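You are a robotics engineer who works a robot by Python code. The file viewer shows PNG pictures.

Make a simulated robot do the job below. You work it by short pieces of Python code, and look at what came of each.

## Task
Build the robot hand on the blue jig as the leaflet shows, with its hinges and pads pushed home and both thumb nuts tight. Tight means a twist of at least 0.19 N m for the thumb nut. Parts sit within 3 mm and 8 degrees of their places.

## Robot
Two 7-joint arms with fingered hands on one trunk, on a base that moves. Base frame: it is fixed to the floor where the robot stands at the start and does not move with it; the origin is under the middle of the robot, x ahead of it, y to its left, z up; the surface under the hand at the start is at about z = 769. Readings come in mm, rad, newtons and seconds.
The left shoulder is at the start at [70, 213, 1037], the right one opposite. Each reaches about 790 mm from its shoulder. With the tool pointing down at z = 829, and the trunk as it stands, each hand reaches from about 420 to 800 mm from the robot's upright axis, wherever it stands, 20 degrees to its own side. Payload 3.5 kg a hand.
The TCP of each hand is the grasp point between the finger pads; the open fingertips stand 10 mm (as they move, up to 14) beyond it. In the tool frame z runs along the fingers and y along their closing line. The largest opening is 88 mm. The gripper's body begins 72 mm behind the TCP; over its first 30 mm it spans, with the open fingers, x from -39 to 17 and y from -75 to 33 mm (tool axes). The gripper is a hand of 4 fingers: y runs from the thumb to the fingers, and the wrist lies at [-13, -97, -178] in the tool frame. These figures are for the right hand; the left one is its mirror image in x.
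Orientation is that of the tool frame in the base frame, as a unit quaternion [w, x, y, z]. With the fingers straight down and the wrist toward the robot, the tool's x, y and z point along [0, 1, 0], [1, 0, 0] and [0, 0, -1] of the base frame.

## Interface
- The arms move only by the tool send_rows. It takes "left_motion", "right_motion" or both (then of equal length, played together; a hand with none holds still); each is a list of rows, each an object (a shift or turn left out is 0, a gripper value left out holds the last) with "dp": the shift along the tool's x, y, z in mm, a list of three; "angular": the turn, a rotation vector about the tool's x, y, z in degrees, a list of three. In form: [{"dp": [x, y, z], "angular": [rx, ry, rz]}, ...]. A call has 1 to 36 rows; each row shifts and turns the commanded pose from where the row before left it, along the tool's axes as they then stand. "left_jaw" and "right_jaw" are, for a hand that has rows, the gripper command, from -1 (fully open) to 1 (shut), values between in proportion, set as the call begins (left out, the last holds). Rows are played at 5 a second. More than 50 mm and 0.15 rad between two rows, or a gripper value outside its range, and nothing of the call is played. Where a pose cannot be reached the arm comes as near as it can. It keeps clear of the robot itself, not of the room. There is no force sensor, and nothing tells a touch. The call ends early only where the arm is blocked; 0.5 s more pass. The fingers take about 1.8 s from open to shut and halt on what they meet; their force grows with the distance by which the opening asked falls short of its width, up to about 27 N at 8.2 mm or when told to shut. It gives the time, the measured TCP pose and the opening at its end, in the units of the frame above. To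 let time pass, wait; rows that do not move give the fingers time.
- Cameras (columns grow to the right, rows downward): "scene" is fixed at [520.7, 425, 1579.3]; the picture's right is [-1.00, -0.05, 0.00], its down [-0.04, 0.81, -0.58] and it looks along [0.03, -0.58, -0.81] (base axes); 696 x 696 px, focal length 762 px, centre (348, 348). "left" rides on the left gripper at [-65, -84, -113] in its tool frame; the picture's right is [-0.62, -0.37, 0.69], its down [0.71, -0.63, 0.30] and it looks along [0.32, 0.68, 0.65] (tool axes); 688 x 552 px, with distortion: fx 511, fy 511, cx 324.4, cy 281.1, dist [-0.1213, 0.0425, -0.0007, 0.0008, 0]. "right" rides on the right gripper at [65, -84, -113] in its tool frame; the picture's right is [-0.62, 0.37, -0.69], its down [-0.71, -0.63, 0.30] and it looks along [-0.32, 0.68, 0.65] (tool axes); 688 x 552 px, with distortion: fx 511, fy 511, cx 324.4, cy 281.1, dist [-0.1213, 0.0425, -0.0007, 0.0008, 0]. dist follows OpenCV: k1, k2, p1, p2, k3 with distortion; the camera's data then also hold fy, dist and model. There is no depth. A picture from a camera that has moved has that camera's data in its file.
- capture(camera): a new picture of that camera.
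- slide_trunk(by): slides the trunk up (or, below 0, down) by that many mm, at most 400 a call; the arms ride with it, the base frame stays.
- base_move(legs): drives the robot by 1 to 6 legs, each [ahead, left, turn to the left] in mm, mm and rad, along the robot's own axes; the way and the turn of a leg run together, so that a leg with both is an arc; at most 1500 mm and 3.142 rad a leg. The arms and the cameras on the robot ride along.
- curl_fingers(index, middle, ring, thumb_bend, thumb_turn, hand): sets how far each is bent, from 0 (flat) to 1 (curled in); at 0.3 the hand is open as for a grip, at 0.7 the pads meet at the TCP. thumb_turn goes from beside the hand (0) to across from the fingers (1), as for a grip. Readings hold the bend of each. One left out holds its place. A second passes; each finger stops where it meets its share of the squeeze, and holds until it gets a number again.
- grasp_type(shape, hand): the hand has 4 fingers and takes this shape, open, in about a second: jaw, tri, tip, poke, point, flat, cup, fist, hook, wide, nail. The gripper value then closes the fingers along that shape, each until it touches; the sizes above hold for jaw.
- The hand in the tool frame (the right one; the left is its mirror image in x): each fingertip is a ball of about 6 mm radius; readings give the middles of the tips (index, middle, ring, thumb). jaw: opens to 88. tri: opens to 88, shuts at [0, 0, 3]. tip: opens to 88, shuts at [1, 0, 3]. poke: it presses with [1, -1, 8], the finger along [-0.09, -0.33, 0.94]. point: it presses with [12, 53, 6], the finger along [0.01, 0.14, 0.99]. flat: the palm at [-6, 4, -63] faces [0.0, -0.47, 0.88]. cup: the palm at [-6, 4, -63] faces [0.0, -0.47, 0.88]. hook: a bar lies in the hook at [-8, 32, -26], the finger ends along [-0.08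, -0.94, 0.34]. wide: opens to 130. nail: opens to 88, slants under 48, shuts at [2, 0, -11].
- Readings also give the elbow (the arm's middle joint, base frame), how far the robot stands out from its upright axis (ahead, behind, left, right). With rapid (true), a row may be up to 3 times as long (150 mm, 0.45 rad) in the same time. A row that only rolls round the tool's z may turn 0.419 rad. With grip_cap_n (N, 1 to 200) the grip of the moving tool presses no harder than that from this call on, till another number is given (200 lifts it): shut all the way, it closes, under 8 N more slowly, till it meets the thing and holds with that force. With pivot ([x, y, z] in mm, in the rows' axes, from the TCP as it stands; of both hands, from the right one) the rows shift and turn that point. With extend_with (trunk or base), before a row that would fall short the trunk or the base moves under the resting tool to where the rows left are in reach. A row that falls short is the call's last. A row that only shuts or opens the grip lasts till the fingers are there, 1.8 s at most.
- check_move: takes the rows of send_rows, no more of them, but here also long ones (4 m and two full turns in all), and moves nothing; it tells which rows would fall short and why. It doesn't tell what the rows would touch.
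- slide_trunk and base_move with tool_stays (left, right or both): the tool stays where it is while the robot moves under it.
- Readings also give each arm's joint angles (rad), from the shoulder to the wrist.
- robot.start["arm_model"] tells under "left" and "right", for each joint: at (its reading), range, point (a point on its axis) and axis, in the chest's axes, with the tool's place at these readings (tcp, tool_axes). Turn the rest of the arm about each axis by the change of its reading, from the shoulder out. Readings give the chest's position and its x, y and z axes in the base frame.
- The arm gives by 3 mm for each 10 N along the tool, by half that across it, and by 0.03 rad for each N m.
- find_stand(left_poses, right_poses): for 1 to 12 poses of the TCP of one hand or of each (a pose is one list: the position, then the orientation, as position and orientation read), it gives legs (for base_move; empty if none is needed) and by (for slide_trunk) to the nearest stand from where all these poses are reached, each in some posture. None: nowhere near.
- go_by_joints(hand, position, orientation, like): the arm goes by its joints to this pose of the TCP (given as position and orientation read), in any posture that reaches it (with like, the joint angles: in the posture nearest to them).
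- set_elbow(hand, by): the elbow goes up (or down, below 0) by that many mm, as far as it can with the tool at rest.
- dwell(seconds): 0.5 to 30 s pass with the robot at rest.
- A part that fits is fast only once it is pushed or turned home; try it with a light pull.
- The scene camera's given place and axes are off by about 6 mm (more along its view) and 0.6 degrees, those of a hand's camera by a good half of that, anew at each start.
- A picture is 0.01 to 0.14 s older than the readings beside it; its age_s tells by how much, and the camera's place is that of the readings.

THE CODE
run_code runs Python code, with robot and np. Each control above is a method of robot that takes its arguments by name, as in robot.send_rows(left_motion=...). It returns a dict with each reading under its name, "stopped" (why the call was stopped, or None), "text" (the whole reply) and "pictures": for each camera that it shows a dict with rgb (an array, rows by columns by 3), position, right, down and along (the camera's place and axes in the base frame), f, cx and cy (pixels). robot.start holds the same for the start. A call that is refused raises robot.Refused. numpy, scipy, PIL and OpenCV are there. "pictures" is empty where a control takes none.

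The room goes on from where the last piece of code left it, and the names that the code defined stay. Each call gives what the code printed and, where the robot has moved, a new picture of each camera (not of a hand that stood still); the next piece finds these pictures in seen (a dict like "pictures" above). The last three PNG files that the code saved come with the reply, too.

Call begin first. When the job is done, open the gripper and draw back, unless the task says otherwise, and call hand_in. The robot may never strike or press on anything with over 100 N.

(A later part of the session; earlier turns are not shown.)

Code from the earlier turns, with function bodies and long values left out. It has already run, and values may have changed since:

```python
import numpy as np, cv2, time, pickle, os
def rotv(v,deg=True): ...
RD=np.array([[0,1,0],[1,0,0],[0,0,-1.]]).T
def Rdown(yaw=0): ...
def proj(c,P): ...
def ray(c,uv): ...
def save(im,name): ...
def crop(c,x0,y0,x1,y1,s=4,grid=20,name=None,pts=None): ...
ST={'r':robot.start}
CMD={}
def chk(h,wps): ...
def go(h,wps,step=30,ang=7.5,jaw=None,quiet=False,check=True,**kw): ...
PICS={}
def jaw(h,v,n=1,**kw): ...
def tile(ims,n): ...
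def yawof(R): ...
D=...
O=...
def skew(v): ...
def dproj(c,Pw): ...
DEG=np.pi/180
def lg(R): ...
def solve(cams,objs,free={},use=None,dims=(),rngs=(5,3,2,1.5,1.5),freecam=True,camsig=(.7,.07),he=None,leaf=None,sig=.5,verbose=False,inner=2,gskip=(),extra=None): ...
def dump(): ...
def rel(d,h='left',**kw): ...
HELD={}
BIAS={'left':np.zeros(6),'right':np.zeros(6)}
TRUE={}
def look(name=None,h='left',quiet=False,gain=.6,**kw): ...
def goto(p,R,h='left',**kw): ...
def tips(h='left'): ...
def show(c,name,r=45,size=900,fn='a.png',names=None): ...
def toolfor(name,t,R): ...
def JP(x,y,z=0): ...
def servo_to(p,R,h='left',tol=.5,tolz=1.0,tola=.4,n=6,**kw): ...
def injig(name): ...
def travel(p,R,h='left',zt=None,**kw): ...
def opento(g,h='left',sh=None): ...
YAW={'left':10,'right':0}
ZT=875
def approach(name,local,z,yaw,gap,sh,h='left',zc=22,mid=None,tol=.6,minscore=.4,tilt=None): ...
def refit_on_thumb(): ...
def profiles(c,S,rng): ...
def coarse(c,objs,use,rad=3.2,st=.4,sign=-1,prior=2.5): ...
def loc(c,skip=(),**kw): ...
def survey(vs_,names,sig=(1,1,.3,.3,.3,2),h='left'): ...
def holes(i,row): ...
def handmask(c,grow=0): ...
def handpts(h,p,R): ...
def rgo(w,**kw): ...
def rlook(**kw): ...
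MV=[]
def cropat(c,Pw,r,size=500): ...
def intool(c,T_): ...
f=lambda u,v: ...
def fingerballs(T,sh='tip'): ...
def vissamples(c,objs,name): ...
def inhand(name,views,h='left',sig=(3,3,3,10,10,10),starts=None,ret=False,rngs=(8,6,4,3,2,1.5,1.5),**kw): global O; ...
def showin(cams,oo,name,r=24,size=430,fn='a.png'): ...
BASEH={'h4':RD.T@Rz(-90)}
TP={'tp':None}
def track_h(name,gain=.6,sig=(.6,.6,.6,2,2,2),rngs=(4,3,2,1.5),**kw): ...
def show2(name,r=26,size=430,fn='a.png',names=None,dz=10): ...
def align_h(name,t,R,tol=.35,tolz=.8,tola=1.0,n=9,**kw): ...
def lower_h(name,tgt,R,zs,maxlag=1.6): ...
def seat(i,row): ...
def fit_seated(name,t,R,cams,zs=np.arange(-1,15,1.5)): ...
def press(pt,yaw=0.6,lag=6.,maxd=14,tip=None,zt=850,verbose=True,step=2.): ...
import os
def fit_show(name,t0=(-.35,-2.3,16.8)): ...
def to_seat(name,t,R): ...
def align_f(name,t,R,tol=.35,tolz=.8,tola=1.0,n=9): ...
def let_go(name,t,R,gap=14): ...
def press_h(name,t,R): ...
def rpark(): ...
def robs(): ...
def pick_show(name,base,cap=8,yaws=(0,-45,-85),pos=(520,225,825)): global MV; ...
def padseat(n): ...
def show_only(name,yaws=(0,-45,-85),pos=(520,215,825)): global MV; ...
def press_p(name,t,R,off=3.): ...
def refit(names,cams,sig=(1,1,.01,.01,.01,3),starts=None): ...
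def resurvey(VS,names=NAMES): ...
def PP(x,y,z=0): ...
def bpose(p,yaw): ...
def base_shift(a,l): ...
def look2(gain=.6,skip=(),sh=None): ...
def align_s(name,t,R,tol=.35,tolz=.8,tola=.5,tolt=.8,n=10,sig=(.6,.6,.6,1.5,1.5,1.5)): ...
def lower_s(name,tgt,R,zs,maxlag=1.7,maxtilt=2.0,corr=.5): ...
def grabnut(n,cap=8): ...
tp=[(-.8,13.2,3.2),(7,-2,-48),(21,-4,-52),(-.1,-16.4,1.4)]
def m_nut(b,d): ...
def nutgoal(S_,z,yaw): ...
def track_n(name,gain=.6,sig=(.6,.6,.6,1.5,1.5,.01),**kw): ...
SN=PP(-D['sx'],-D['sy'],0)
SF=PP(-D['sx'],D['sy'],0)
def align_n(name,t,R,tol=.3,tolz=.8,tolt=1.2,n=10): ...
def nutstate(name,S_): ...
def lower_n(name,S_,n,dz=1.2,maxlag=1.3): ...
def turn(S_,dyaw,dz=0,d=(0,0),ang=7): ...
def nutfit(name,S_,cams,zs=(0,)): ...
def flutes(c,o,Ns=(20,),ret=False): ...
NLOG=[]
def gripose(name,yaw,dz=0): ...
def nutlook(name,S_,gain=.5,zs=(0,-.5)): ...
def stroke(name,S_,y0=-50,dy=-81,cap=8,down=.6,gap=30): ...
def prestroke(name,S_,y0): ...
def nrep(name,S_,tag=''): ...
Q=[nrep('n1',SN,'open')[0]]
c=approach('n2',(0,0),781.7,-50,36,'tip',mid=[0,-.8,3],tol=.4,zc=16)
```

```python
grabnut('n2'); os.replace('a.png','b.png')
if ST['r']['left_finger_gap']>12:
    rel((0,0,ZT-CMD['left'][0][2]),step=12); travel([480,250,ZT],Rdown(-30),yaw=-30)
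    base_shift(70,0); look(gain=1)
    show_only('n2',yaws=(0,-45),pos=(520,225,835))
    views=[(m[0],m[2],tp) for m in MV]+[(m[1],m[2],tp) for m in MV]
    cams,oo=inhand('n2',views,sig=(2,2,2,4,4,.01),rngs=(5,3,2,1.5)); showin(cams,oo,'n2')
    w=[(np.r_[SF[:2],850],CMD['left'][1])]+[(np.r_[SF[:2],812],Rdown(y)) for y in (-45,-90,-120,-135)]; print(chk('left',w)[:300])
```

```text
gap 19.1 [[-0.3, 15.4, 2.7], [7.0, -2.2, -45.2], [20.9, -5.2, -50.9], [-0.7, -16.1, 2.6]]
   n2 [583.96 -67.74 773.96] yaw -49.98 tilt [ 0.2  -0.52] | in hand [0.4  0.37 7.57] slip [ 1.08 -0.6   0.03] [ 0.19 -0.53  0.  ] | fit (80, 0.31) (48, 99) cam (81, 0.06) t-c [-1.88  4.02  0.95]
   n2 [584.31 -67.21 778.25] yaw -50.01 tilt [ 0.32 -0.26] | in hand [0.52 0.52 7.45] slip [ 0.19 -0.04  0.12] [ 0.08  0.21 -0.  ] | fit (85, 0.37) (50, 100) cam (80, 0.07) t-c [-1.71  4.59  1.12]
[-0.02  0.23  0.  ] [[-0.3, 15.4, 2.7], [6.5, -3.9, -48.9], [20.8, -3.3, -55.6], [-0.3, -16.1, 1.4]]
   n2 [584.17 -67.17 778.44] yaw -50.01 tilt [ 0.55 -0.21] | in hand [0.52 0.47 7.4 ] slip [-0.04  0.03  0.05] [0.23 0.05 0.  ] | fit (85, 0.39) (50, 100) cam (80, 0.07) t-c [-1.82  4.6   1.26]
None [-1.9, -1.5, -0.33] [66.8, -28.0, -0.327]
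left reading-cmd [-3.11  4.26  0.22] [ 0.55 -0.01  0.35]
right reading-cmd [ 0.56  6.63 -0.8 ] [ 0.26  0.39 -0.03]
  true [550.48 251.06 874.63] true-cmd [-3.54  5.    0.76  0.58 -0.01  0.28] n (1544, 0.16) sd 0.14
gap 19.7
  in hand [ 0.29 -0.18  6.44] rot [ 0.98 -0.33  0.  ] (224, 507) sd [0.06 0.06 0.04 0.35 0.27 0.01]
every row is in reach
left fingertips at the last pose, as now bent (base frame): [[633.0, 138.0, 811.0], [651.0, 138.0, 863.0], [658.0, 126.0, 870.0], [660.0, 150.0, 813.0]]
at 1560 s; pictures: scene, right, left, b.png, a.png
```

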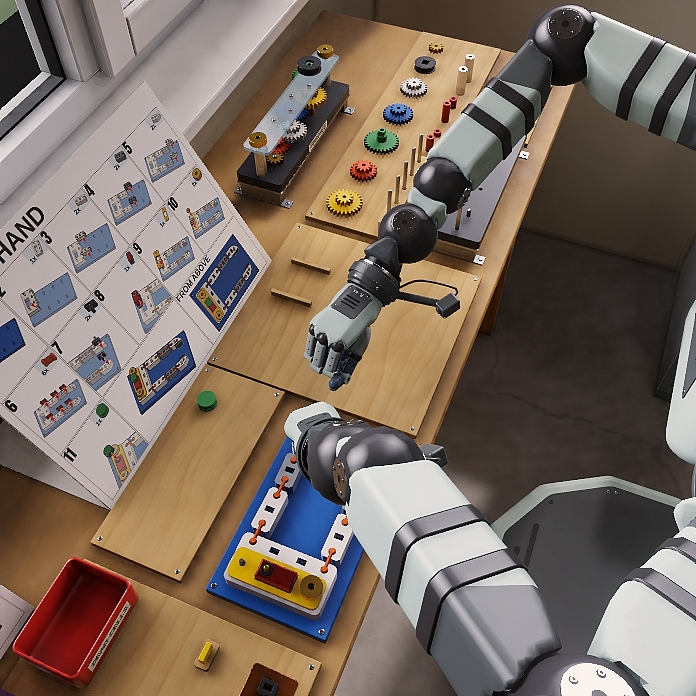

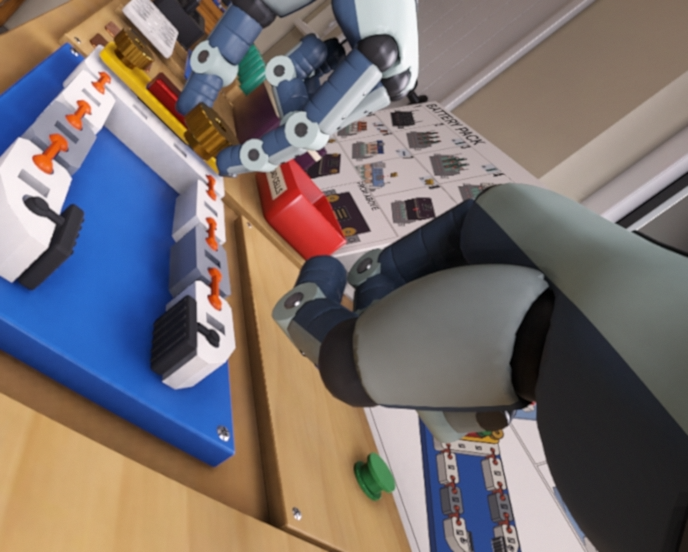

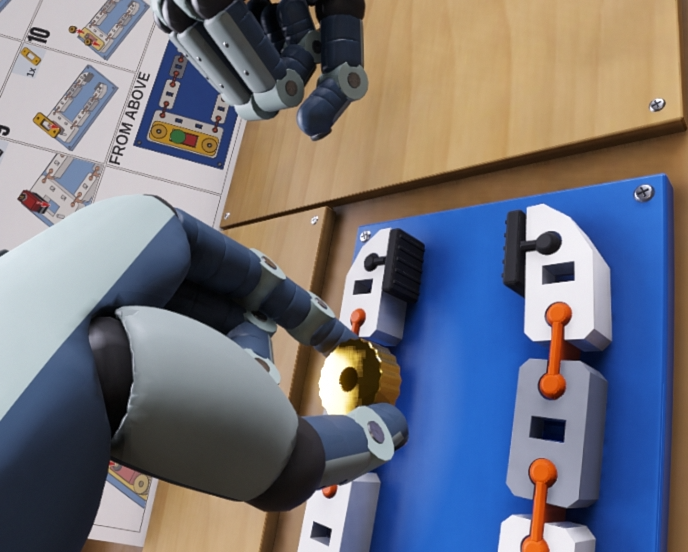

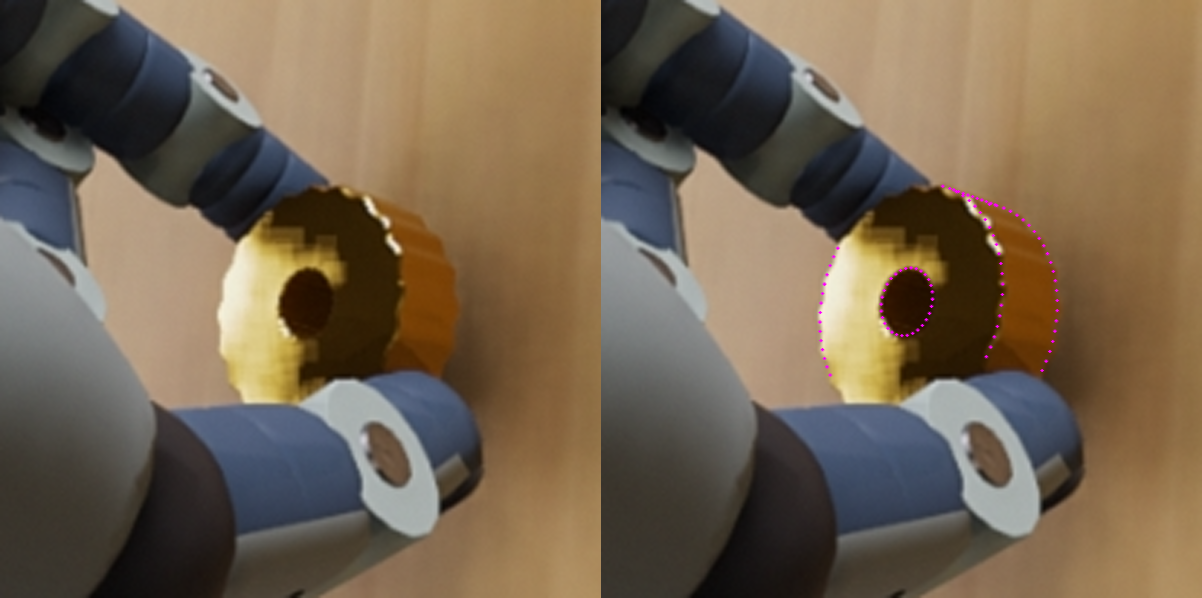

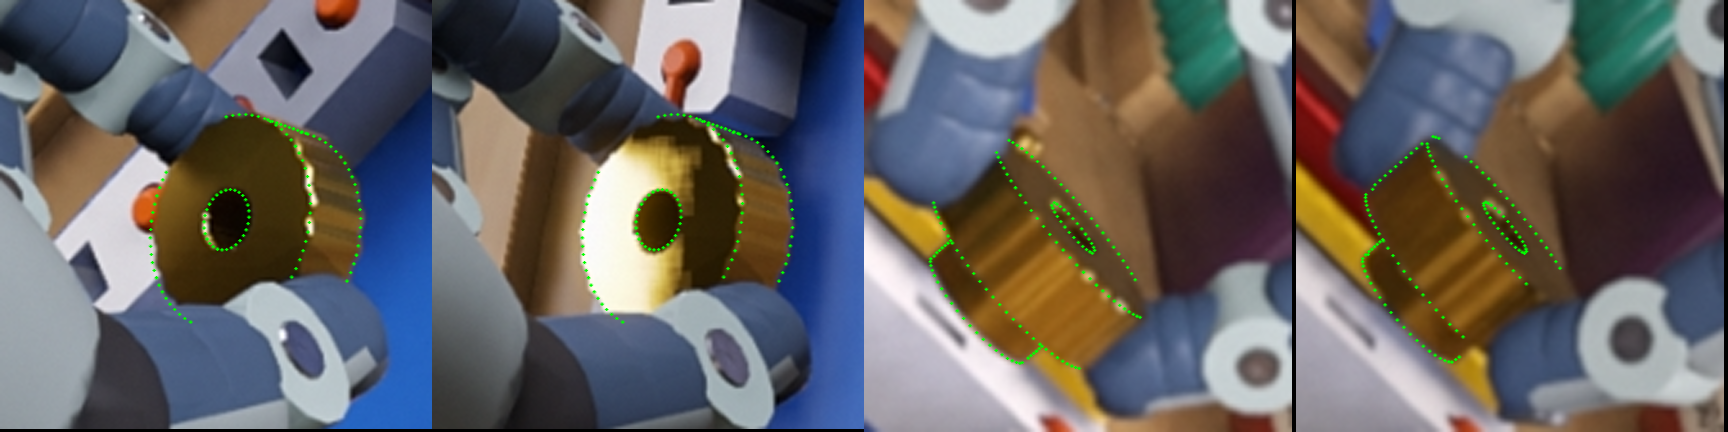

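```python
tp=[(-.3,15.4,2.7),(7,-2,-48),(21,-4,-52),(-.3,-16.1,1.8)]; TP['tp']=tp
tn,Rn=nutgoal(SF,55,-50); p,Rt=toolfor('n2',tn,Rn); travel(p,Rt,zt=850,yaw=-50,step=15)
out=track_n('n2',gain=1); print(HELD['n2'][1],lg(HELD['n2'][2]@BASEH['n2'].T),out['score'])
def refit_palm(cams,extra=('n1',)):
    global SN,SF
    objs={k:dict(v) for k,v in O.items()}; fr={k:np.array([.7,.7,.01 if k=='palm' else .5,.01,.01,.8]) for k in ('palm','strap','servo')}
    for k in extra: fr[k]=np.array([.7,.7,.5,.01,.01,.01])
    for k in ('w1','w2','g1','g2','tipF','tipN'): fr[k]=np.array([.5,.5,.01,.01,.01,1.5])
    o2=solve(list(cams),objs,fr,use=[k for k in O if k not in HELD],rngs=(3,2,1.5))
    for k in fr: O[k]=objs[k]
    SN=PP(-D['sx'],-D['sy'],0); SF=PP(-D['sx'],D['sy'],0); print('palm',*injig('palm'),'strap',injig('strap')[0],'servo',injig('servo')[0],'SN',SN,'SF',SF)
refit_palm(list(PICS['l2'])+[m[0] for m in MV])
track_n('n2'); show2('n2',r=34,dz=-8,fn='b.png')
tn,Rn=nutgoal(SF,40,-50); align_n('n2',tn,Rn); lower_n('n2',SF,7); show2('n2',r=26,dz=-2)
```

```text
[ 0.64 -0.24  6.57] [1.62 0.76 0.02] (97, 236)
palm [ 0.13 -0.15  0.15] [ 0.   -0.    0.54] strap [-27.31  -0.63  20.97] servo [-27.17   0.38   1.67] SN [482.62 349.77 771.98] SF [562.61 351.36 771.98]
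     [-0.23  0.03  0.54] [-0.64  0.47  0.08] tries 2 in hand [ 0.09 -0.37  6.48] [1.72 0.65 0.02] (112, 238)
    xy [-0.71 -1.25] z 38.91 tilt [-1.4   0.75] arm gives -0.47 slip 0.1 (112, 238)
    xy [ 0.22 -0.35] z 37.37 tilt [-1.32  1.23] arm gives -0.81 slip 0.1 (106, 237)
    xy [-0.32 -0.26] z 36.21 tilt [-0.79  0.94] arm gives -0.75 slip 0.08 (111, 235)
    xy [-0.22  0.25] z 35.88 tilt [-1.09  1.  ] arm gives 0.12 slip 0.09 (112, 236)
    xy [-0.09  0.14] z 34.42 tilt [0.28 0.36] arm gives -0.15 slip 0.1 (119, 240)
    xy [-0.07  0.09] z 34.37 tilt [0.57 0.42] arm gives 0.69 slip 0.39 (118, 242)
    xy [ 0.28 -0.15] z 34.39 tilt [0.29 0.83] arm gives 1.59 slip 0.71 (109, 239)
at 1568 s; pictures: scene, left, b.png, a.png
```

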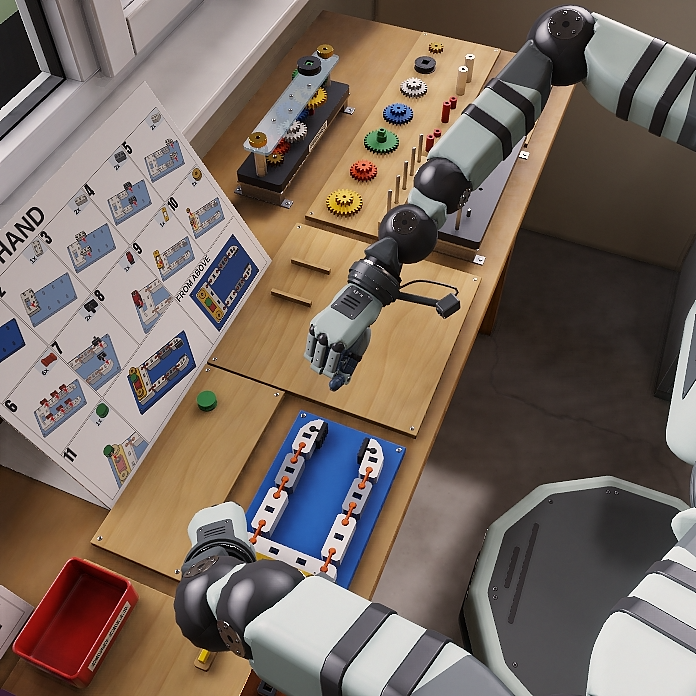

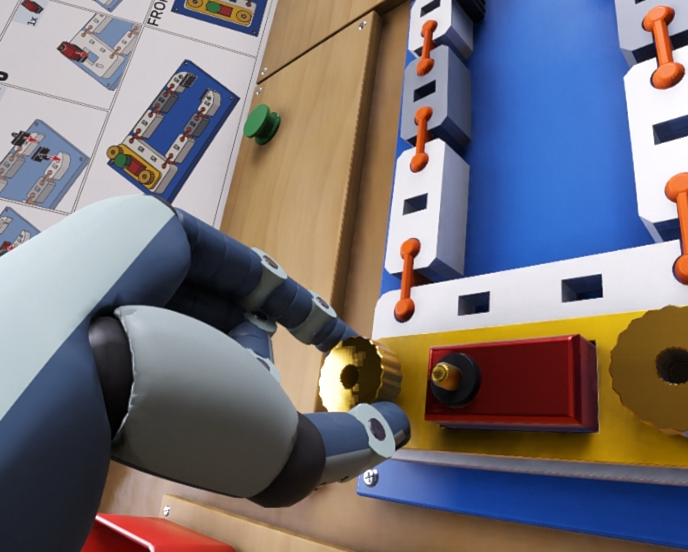

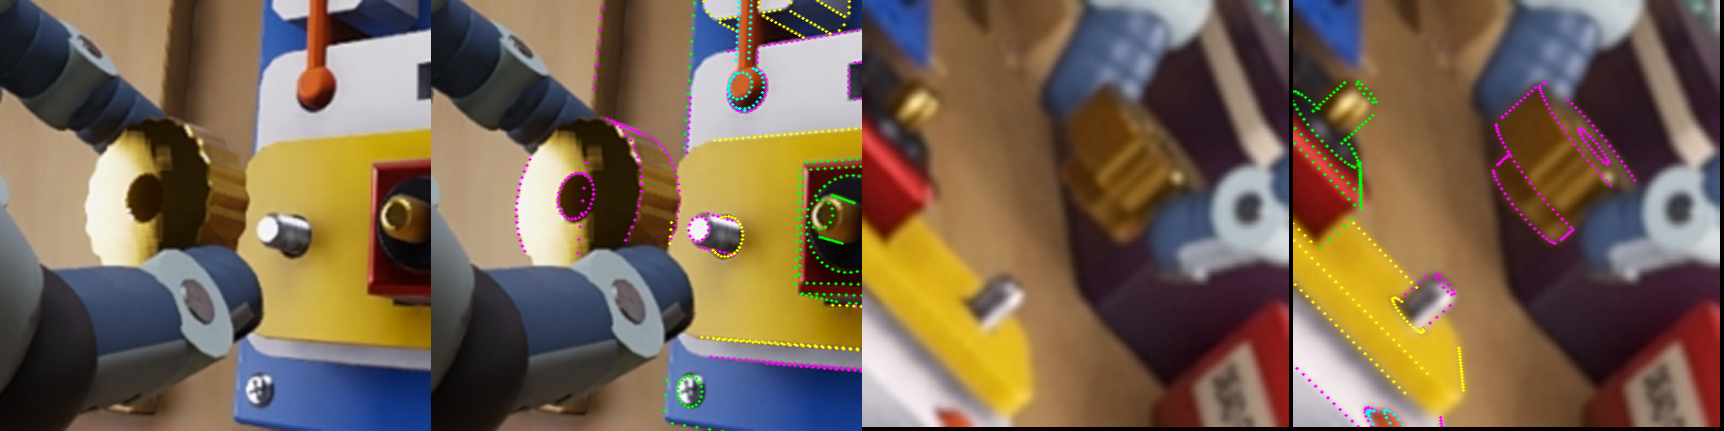

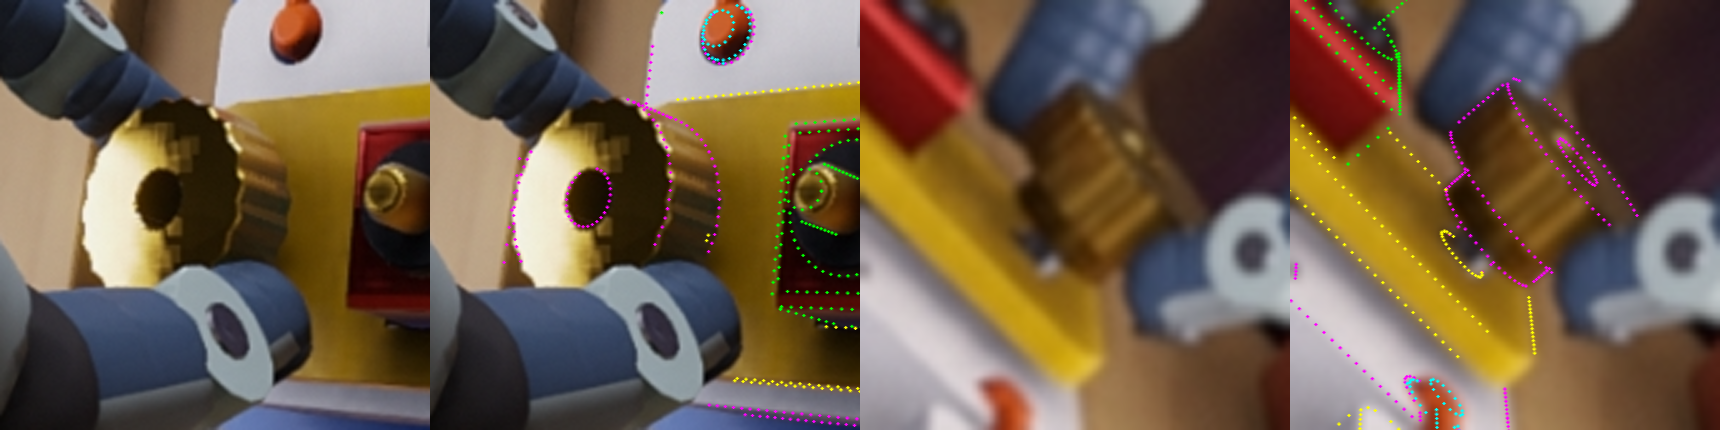

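```python
rel((0,0,.6),step=2); track_n('n2',gain=0)
for i in range(3):
    turn(SF,-27,-.05); out=track_n('n2',gain=0,sig=(.5,.5,.5,2,2,.01))
    print(YAW['left'],*nutstate('n2',SF),'arm',TRUE['left'][0]-CMD['left'][0]-BIAS['left'][:3],'in hand',HELD['n2'][1],ST['r']['left_finger_gap'],out['score'])
rel((0,0,.8),step=2); opento(30); del HELD['n2']; TP['tp']=None
nrep('n2',SF,'free')
for k in range(4): stroke('n2',SF)
show2('n2',r=26,dz=0)
```

```text
-77 xy [ 0.   -0.63] z 34.34 tilt [0.12 1.18] arm [-0.36 -0.87  1.62] in hand [ 0.19 -0.35  6.3 ] 17.9 (68, 201)
-104 xy [ 0.12 -0.15] z 34.04 tilt [-0.6   1.49] arm [-0.23 -0.03  0.94] in hand [0.55 0.   5.88] 19.0 (98, 200)
-131 xy [-0.06 -0.21] z 33.98 tilt [-0.44  1.58] arm [-0.23 -0.02  0.76] in hand [0.52 0.08 5.71] 19.0 (84, 196)
free yaw -130.68 (true-cmd 0.41) z 33.98 [-0.05  0.16] flute 3.8 (0.20) gap 29.1 [[-0.3, 21.1, 3.9], [-0.9, -22.1, 3.6]]
z 34.09 -> 33.86 xy [ 0.75 -0.05] tilt [-0.37  0.26] flute 4.1 -> 13.5 (0.20 0.18) short by 0.3 gap 17.4 tips x [0.2 0.2] spring 0.13 tries 4 (98, 248)
z 33.89 -> 33.59 xy [-0.27  0.25] tilt [-0.33 -0.06] flute 14.5 -> 2.1 (0.19 0.11) short by -3.4 gap 21.6 tips x [-0.2  0. ] spring 0.14 tries 2 (95, 239)
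z 33.57 -> 33.45 xy [ 0.27 -0.48] tilt [0.15 0.23] flute 3.2 -> 4.9 (0.21 0.17) short by -7.3 gap 21.1 tips x [ 0.6 -0.4] spring 0.08 tries 4 (98, 252)
z 33.50 -> 33.22 xy [ 0.16 -0.  ] tilt [-0.04  0.25] flute 5.6 -> 10.5 (0.18 0.20) short by -4.2 gap 18.9 tips x [-1.3 -0.6] spring 0.17 tries 2 (95, 245)
at 1613 s; pictures: scene, left, a.png
```

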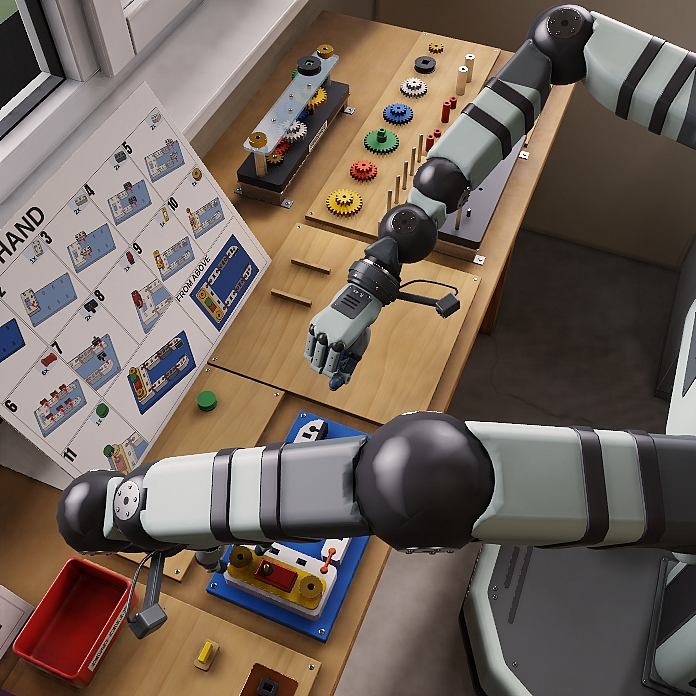

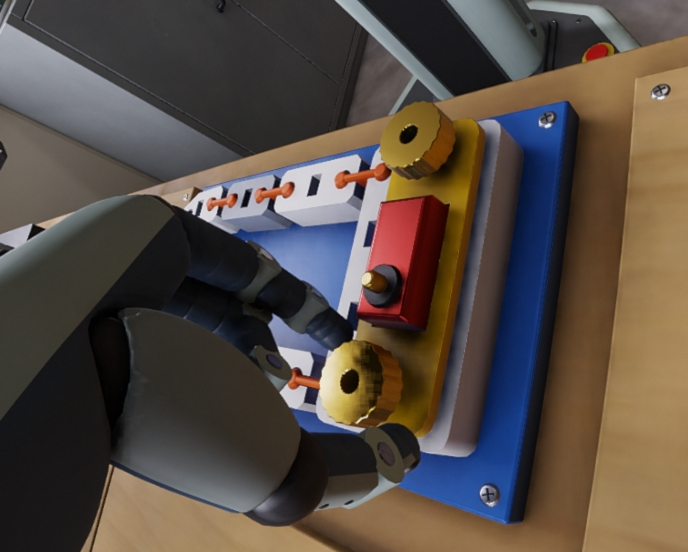

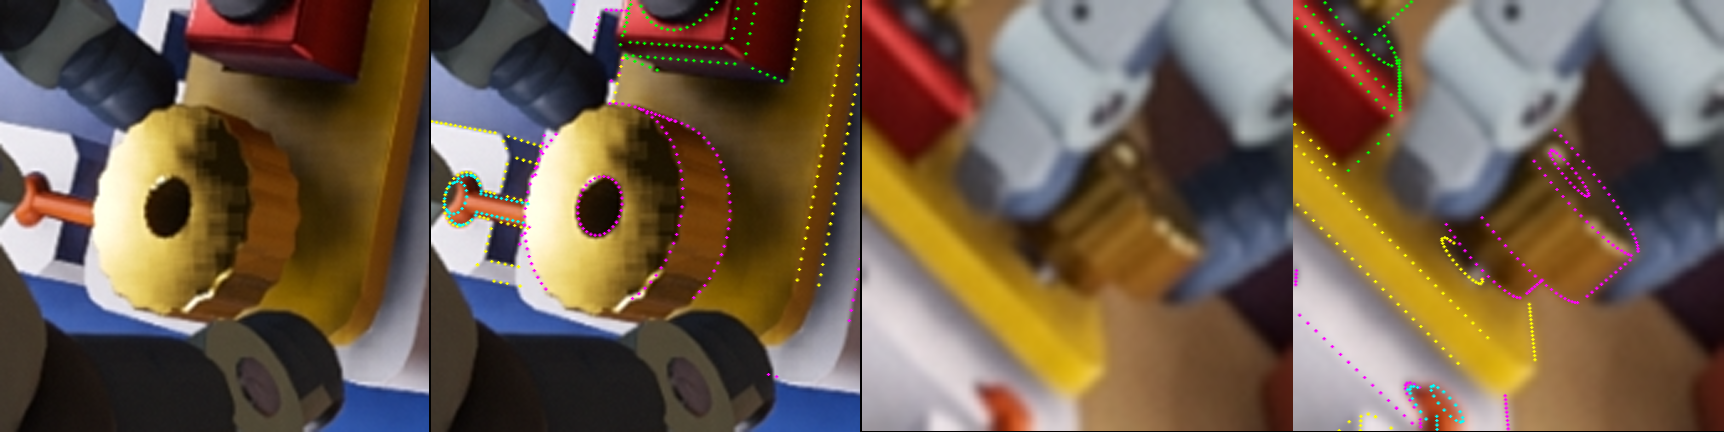

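```python
for k in range(11):
    z1,sl=stroke('n2',SF,down=.3)
    if z1<30.85: break
show2('n2',r=26,dz=0); dump()
```

```text
z 33.27 -> 33.13 xy [ 0.57 -0.45] tilt [-0.22  0.42] flute 10.9 -> 8.9 (0.20 0.17) short by 7.0 gap 20.5 tips x [-0.1  0.2] spring 0.22 tries 4 (90, 243)
z 33.12 -> 32.91 xy [ 0.1  -0.01] tilt [ 0.1  -0.14] flute 10.0 -> 14.8 (0.17 0.16) short by -4.2 gap 19.0 tips x [-0.9  0.1] spring 0.13 tries 2 (99, 241)
z 32.88 -> 32.70 xy [ 0.12 -0.05] tilt [-0.19  0.4 ] flute 16.4 -> 6.7 (0.22 0.17) short by -0.6 gap 18.6 tips x [0.1 0. ] spring 0.10 tries 3 (101, 253)
z 32.67 -> 32.44 xy [0.06 0.  ] tilt [0.05 0.03] flute 7.6 -> 15.9 (0.20 0.20) short by -0.7 gap 14.5 tips x [-0.3 -0.5] spring 0.13 tries 4 (104, 252)
z 32.51 -> 32.28 xy [ 0.4  -0.29] tilt [0.13 0.42] flute 17.6 -> 5.2 (0.22 0.17) short by -3.5 gap 18.7 tips x [-1.1  0.2] spring 0.10 tries 2 (93, 238)
z 32.23 -> 31.98 xy [ 0.24 -0.21] tilt [0.22 0.16] flute 6.4 -> 11.3 (0.18 0.17) short by -4.2 gap 18.8 tips x [0.  0.1] spring 0.08 tries 2 (104, 249)
z 31.99 -> 31.88 xy [ 0.6  -0.47] tilt [0.28 0.35] flute 12.1 -> 11.8 (0.19 0.22) short by 8.7 gap 22.0 tips x [-0.2 -0.8] spring 0.14 tries 2 (95, 239)
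z 31.80 -> 31.72 xy [ 0.57 -0.52] tilt [0.08 0.35] flute 12.3 -> 17.5 (0.19 0.15) short by -3.8 gap 16.9 tips x [-1.4 -0.2] spring 0.14 tries 1 (106, 249)
z 31.56 -> 31.39 xy [ 0.39 -0.23] tilt [0.12 0.2 ] flute 1.1 -> 2.5 (0.18 0.20) short by -7.7 gap 18.9 tips x [-0.9  0.4] spring 0.07 tries 1 (102, 247)
z 31.34 -> 31.20 xy [ 0.71 -0.16] tilt [0.27 0.33] flute 3.9 -> 1.3 (0.19 0.18) short by 6.4 gap 19.3 tips x [-0.1  0.2] spring -0.02 tries 4 (87, 240)
z 31.25 -> 30.94 xy [0.22 0.08] tilt [-0.05  0.37] flute 1.8 -> 7.2 (0.22 0.18) short by -3.7 gap 18.3 tips x [-1.  1.] spring -0.00 tries 2 (102, 241)
at 1709 s; pictures: scene, a.png
```

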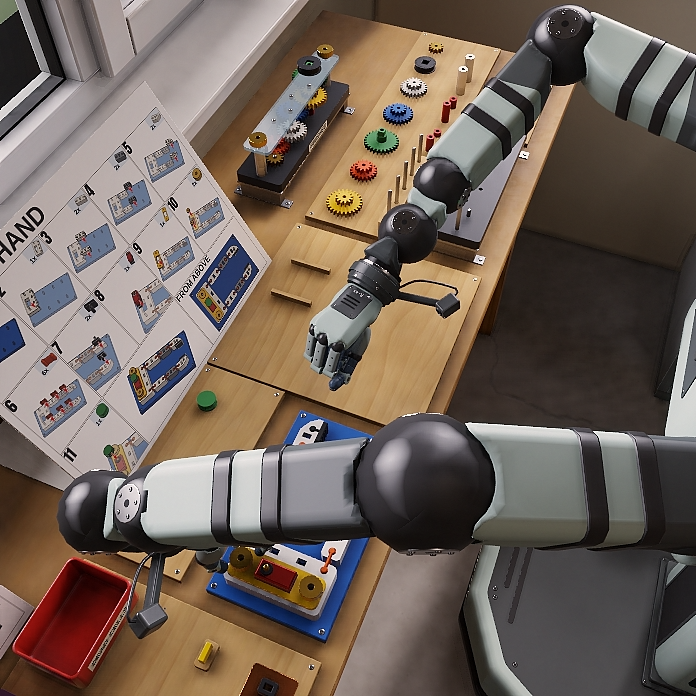

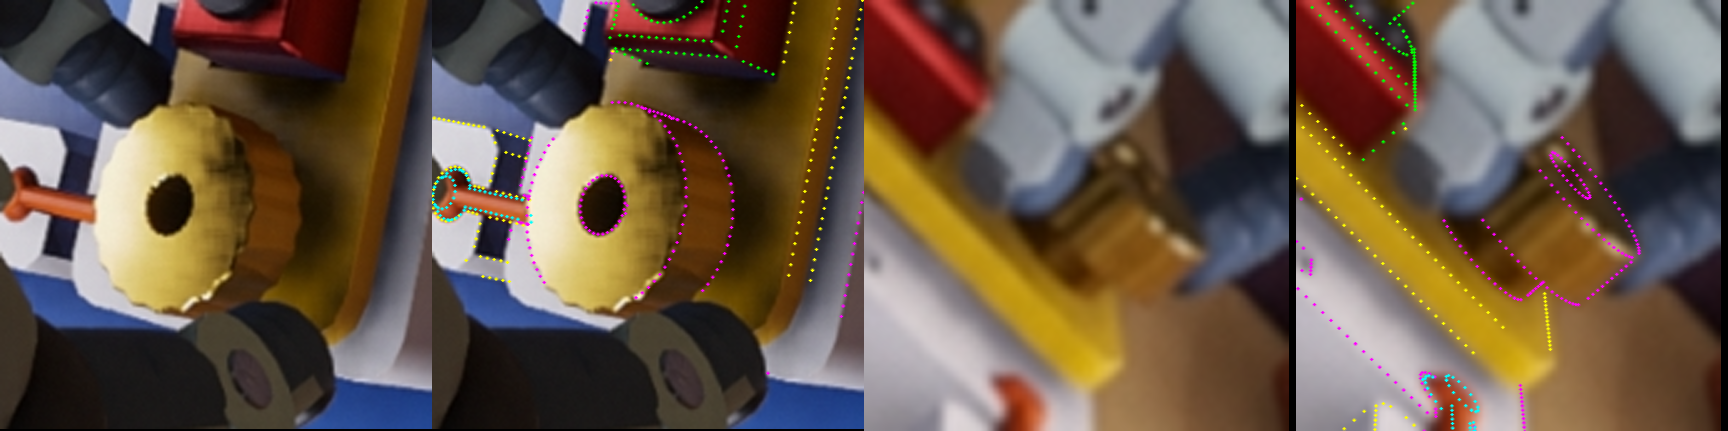

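```python
def fine(name,S_,cap=8,y0=-50,n=6,dy=-13.5,stop=True,verbose=True):
    cams,a0=prestroke(name,S_,y0); z0=O[name]['t'][2]-S_[2]
    jaw('left',1,grip_cap_n=cap); cams,a,m,sc=nutlook(name,S_,gain=0); print('start z %.2f flute %.1f shut %.1f'%(z0,a0,a),'gap',ST['r']['left_finger_gap'],'true-cmd %.2f'%lg(TRUE['left'][1]@CMD['left'][1].T)[2])
    tot=0; lagged=0; Q=[cams]
    for k in range(n):
        turn(O[name]['t'],dy,-.03); cams,a1,m,sc=nutlook(name,S_,gain=0); Q.append(cams)
        d=(a1-a-dy/2+9)%18-9+dy/2; a=a1; tot+=d; T=tips()[[0,3]]
        if verbose: print('   yaw',YAW['left'],'nut turned %.1f (%.2f)'%(d,m),'z %.2f'%(O[name]['t'][2]-S_[2]),(O[name]['t']-S_)[:2],'true-cmd %.2f'%lg(TRUE['left'][1]@CMD['left'][1].T)[2],'tips',T.tolist())
        lagged=lagged+1 if d>dy*.45 else 0
        if stop and lagged>=2: break
    Tl=TRUE['left']; opento(30); cams,a1,m,sc=nutlook(name,S_,gain=0); Q.append(cams)
    print('end z %.2f'%(O[name]['t'][2]-S_[2]),'turned %.1f'%tot,'flute %.1f'%a1,'wrist springs %.2f'%lg(TRUE['left'][1]@Tl[1].T)[2]); PICS['Q']=Q
    return lagged>=2
for k in range(3):
    if fine('n2',SF): break
show2('n2',r=26,dz=0)
```

```text
start z 31.01 flute 7.5 shut 8.3 gap 19.9 true-cmd 0.28
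   yaw -63.5 nut turned -14.4 (0.18) z 31.03 [ 0.9  -0.49] true-cmd 0.30 tips [[0.4, 15.7, 2.4], [-1.3, -16.2, 2.8]]
   yaw -77.0 nut turned 1.5 (0.17) z 30.89 [ 0.68 -0.19] true-cmd 0.43 tips [[0.2, 14.5, 2.2], [-0.6, -16.0, 1.7]]
   yaw -90.5 nut turned -15.1 (0.19) z 30.90 [ 0.71 -0.54] true-cmd 0.06 tips [[-0.8, 15.0, 2.6], [-0.6, -16.0, 1.7]]
   yaw -104.0 nut turned -13.8 (0.21) z 30.85 [ 0.31 -0.09] true-cmd 0.21 tips [[-0.8, 15.0, 2.6], [-0.6, -16.0, 1.7]]
   yaw -117.5 nut turned -14.4 (0.17) z 30.86 [ 0.07 -0.17] true-cmd 0.06 tips [[-0.8, 15.0, 2.6], [-0.6, -16.0, 1.7]]
   yaw -131.0 nut turned -13.5 (0.19) z 30.81 [ 0.28 -0.09] true-cmd 0.29 tips [[-0.8, 15.0, 2.6], [-0.6, -16.0, 1.7]]
end z 30.80 turned -69.8 flute 10.7 wrist springs 0.10
start z 30.81 flute 11.5 shut 11.6 gap 20.3 true-cmd 0.19
   yaw -63.5 nut turned -0.3 (0.18) z 30.92 [ 0.87 -0.62] true-cmd 0.39 tips [[0.1, 14.6, 2.5], [-1.3, -16.1, 1.8]]
   yaw -77.0 nut turned -10.9 (0.18) z 30.75 [ 0.65 -0.68] true-cmd 0.30 tips [[0.1, 14.6, 2.5], [-1.3, -16.1, 1.8]]
   yaw -90.5 nut turned -12.2 (0.21) z 30.88 [ 0.58 -0.66] true-cmd 0.20 tips [[0.1, 14.6, 2.5], [0.4, -15.6, 1.7]]
   yaw -104.0 nut turned -12.7 (0.16) z 30.82 [ 0.67 -0.74] true-cmd 0.43 tips [[0.1, 14.6, 2.5], [-0.9, -14.3, 1.9]]
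   yaw -117.5 nut turned -11.4 (0.19) z 30.82 [ 0.77 -0.72] true-cmd 0.43 tips [[0.1, 14.6, 2.5], [-0.9, -14.3, 1.9]]
   yaw -131.0 nut turned -14.0 (0.17) z 30.86 [ 0.73 -0.7 ] true-cmd 0.33 tips [[0.1, 14.6, 2.5], [-0.4, -15.3, 2.3]]
end z 30.81 turned -61.3 flute 4.1 wrist springs -0.02
start z 30.73 flute 5.8 shut 6.5 gap 21.6 true-cmd 0.40
   yaw -63.5 nut turned -9.1 (0.20) z 30.75 [ 0.62 -0.74] true-cmd 0.38 tips [[-0.3, 13.8, 3.4], [-1.0, -15.6, 2.2]]
   yaw -77.0 nut turned -13.6 (0.14) z 30.98 [ 0.49 -0.77] true-cmd 0.57 tips [[-0.3, 13.8, 3.4], [-1.0, -15.6, 2.2]]
   yaw -90.5 nut turned -13.3 (0.21) z 30.86 [ 0.43 -0.59] true-cmd 0.50 tips [[-0.3, 13.8, 3.4], [-1.0, -15.6, 2.2]]
   yaw -104.0 nut turned -10.1 (0.15) z 30.77 [ 0.26 -0.56] true-cmd 0.46 tips [[-0.3, 13.8, 3.4], [-1.0, -15.6, 2.2]]
   yaw -117.5 nut turned -13.5 (0.18) z 30.84 [ 0.43 -0.75] true-cmd 0.47 tips [[0.3, 14.9, 2.8], [-1.0, -15.6, 2.2]]
   yaw -131.0 nut turned -11.8 (0.19) z 30.76 [ 0.45 -0.67] true-cmd 0.47 tips [[0.3, 14.9, 2.8], [-1.0, -15.6, 2.2]]
end z 30.80 turned -71.5 flute 7.3 wrist springs -0.16
at 1743 s; pictures: scene, a.png
```

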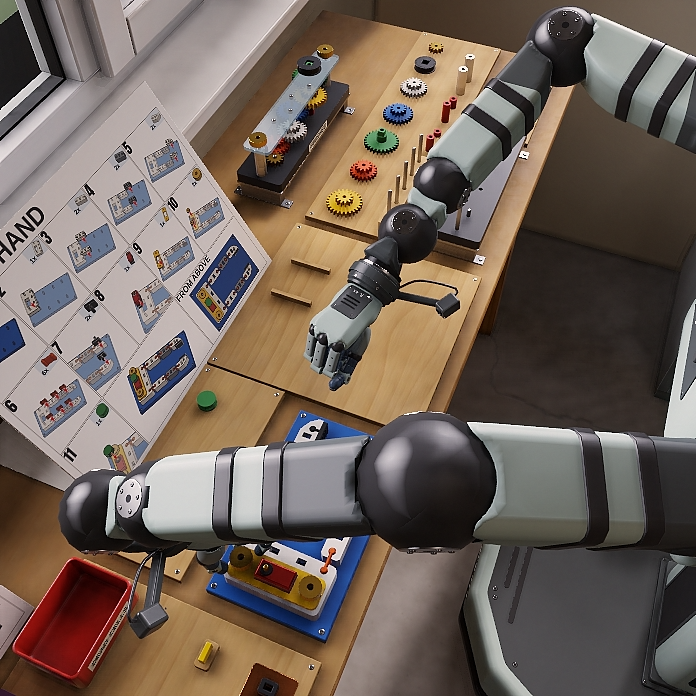

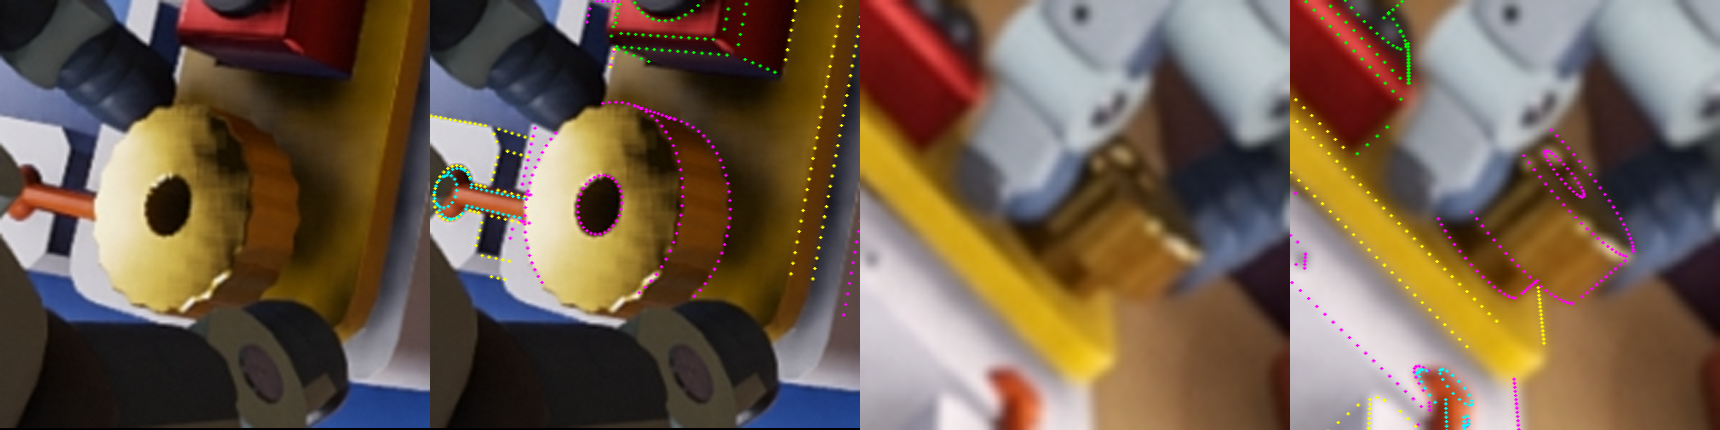

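```python
def relmotion(c1,c2,dbg=False):
    g1=cv2.cvtColor(c1['rgb'],cv2.COLOR_RGB2GRAY); g2=cv2.cvtColor(c2['rgb'],cv2.COLOR_RGB2GRAY)
    def norm(g):
        g=cv2.GaussianBlur(g.astype(np.float32),(0,0),.8); l=np.log(g+8); l-=cv2.GaussianBlur(l,(0,0),12); return np.clip(128+l*110,0,255).astype(np.uint8)
    g1,g2=norm(g1),norm(g2)
    m=cv2.dilate((handmask(c1)|handmask(c2)),np.ones((31,31),np.uint8))
    for z in (0,20,42):
        q=proj(c1,np.array([JP(x,y,z) for x in np.linspace(-52,172,30) for y in np.linspace(-60,60,12)])); 
        for p_ in q[np.isfinite(q).all(1)]:
            if abs(p_).max()<2000: cv2.circle(m,(int(p_[0]),int(p_[1])),16,1,-1)
    m[:10]=1;m[-10:]=1;m[:,:10]=1;m[:,-10:]=1
    pts=cv2.goodFeaturesToTrack(g1,400,.01,7,mask=(1-m).astype(np.uint8),blockSize=7)
    p2,st,_=cv2.calcOpticalFlowPyrLK(g1,g2,pts,None,winSize=(17,17),maxLevel=2,criteria=(3,50,.001))
    u1=pts[:,0].astype(float); u2=p2[:,0].astype(float); ok=st[:,0]>0
    d=ray(c1,u1); o=c1['position']; s=np.where(d[:,2]<-.02,(767-o[2])/np.minimum(d[:,2],-.02),3000); X=o+d*s[:,None]
    sl=(744+.58*(o[2]-769)-o[0])/(d[:,0]-.58*d[:,2]+1e-9); Xl=o+d*sl[:,None]; isl=(sl>0)&(sl<s)&(Xl[:,1]<347)&(Xl[:,1]>-73)
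    far=(X[:,0]<424)&~isl; s=np.where(isl,sl,np.where(far,np.minimum((250-o[2])/np.minimum(d[:,2],-.02),1600),np.minimum(s,900))); X=o+d*s[:,None]
    _,Jp=dproj(c1,X); J=np.concatenate([-Jp,np.einsum('nij,njk->nik',Jp,skew(X-o))*DEG],2); r=u2-u1
    # structure tensor weights
    gx=cv2.Sobel(g1,cv2.CV_32F,1,0)/8; gy=cv2.Sobel(g1,cv2.CV_32F,0,1)/8; bx=lambda a:cv2.boxFilter(a,-1,(17,17))[u1[:,1].astype(int),u1[:,0].astype(int)]
    T=np.stack([np.stack([bx(gx*gx),bx(gx*gy)],-1),np.stack([bx(gx*gy),bx(gy*gy)],-1)],1); ev,V=np.linalg.eigh(T); sg=np.sqrt(.05**2+.25**2/np.maximum(ev,1e-3)); Wm=np.transpose(V,(0,2,1))/sg[:,:,None]
    Jw=Wm@J; rw=(Wm@r[...,None])[...,0]; w=ok*1.
    for it in range(12):
        A=(Jw*w[:,None,None]).reshape(-1,6); H_=A.T@A+np.diag([1,1,1,1,1,1.])*.5; x=np.linalg.solve(H_,A.T@(rw*w[:,None]).ravel()); e=np.linalg.norm(rw-Jw@x,axis=1); w=ok/np.sqrt(1+(e/max(2,8-it))**2)**1.5
    sd=np.sqrt(np.diag(np.linalg.inv(H_)))
    if dbg: return x,sd,u1,w
    return x,sd,int((w>.5).sum())
for L in NLOG[::3]:
    x,sd,n=relmotion(L[6],L[7][0]); print(L[0],round(L[2],2),x[:3],x[3:].round(3).tolist(),'sd',sd[5].round(3),n)
Q=PICS['Q']; x,sd,n=relmotion(Q[-2][0],Q[-1][0]); print('last',x[:3],x[3:].round(3).tolist(),sd[5].round(3),n,'-> %.3f Nm'%(-x[5]*DEG/.03))
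```

```text
n1 33.93 [-0.    1.12 -0.69] [-0.13, -0.026, 0.033] sd 0.003 69
n1 33.15 [-0.49 -0.29  0.26] [0.176, -0.145, -0.088] sd 0.003 48
n1 32.44 [-0.59 -0.04  0.51] [0.037, 0.026, 0.182] sd 0.003 57
n1 31.9 [-1.11  0.48  0.82] [0.01, -0.035, 0.115] sd 0.003 73
n1 31.09 [-0.55  0.4   0.49] [-0.024, 0.0, -0.076] sd 0.003 63
n2 33.59 [-0.72  0.14 -0.48] [-0.019, 0.017, 0.086] sd 0.003 32
n2 33.13 [-0.03 -0.01 -0.01] [0.056, -0.011, 0.166] sd 0.004 26
n2 32.44 [-0.6   0.19  0.14] [0.045, -0.004, 0.108] sd 0.003 32
n2 31.88 [-0.59 -0.22  0.09] [0.041, 0.046, 0.136] sd 0.003 27
n2 31.2 [ 0.63  0.8  -1.13] [-0.103, 0.143, 0.013] sd 0.003 17
last [ 0.17  0.16 -0.19] [0.16, 0.076, -0.032] 0.008 13 -> 0.019 Nm
at 1743 s; pictures: none, as the robot has not moved
```

```python
def tonut(name,S_,y0=-50):
    rel((0,0,max(1,835-CMD['left'][0][2])),step=6)
    p,Rg=gripose(name,y0); travel(p+[0,0,24],Rg,zt=836,yaw=y0,step=15); cams=look2(gain=1); refit_palm(cams,extra=('n1','n2'))
    p,Rg=gripose(name,y0); servo_to(p+[0,0,12],Rg,tol=.7,step=6); goto(p,Rg,step=4)
tonut('n1',SN)
for k in range(2):
    fine('n1',SN)
show2('n1',r=26,dz=0)
```

```text
palm [ 0.24 -0.12  0.15] [ 0.   -0.   -0.83] strap [-27.19   0.13  20.99] servo [-27.03   0.21   1.61] SN [483.29 350.62 771.98] SF [563.3  350.3  771.98]
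  at [483.68 349.37 821.93] err [-0.09 -0.17 -0.32] [ 0.25 -0.29 -0.14] tries 2 n (2231, 0.12)
start z 30.91 flute 0.2 shut 0.0 gap 20.6 true-cmd 0.25
   yaw -63.5 nut turned -8.5 (0.19) z 30.79 [-0.22 -0.44] true-cmd 0.32 tips [[0.5, 15.8, 3.6], [-1.4, -18.0, 1.8]]
   yaw -77.0 nut turned -1.5 (0.19) z 30.89 [-0.2   0.02] true-cmd 0.46 tips [[0.0, 14.0, 4.2], [-0.1, -18.0, 2.4]]
   yaw -90.5 nut turned -0.6 (0.17) z 30.85 [-0.22  0.15] true-cmd 0.17 tips [[0.0, 14.0, 4.2], [-1.8, -17.2, 2.6]]
end z 30.86 turned -10.7 flute 7.9 wrist springs 0.09
start z 30.85 flute 7.7 shut 8.0 gap 18.4 true-cmd 0.28
   yaw -63.5 nut turned -12.0 (0.22) z 30.76 [-0.17 -0.45] true-cmd 0.32 tips [[-1.3, 14.0, 4.5], [-0.7, -16.0, 1.9]]
   yaw -77.0 nut turned -13.6 (0.19) z 30.74 [-0.35 -0.17] true-cmd 0.61 tips [[-1.3, 14.0, 4.5], [-0.7, -16.0, 1.9]]
   yaw -90.5 nut turned -14.0 (0.18) z 30.79 [-0.26  0.15] true-cmd 0.53 tips [[-1.3, 14.0, 4.5], [-0.7, -16.0, 1.9]]
   yaw -104.0 nut turned -13.9 (0.18) z 30.87 [-0.14 -0.16] true-cmd -0.02 tips [[-1.3, 14.0, 4.5], [-0.7, -16.0, 1.9]]
   yaw -117.5 nut turned -14.0 (0.14) z 30.73 [-0.27 -0.29] true-cmd 0.21 tips [[-1.3, 14.0, 4.5], [0.0, -15.8, 2.1]]
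   yaw -131.0 nut turned -13.0 (0.14) z 30.63 [-0.32 -0.05] true-cmd 0.18 tips [[-1.3, 14.0, 4.5], [-1.3, -16.4, 1.1]]
end z 30.69 turned -80.5 flute 18.0 wrist springs 0.03
at 1767 s; pictures: scene, left, a.png
```

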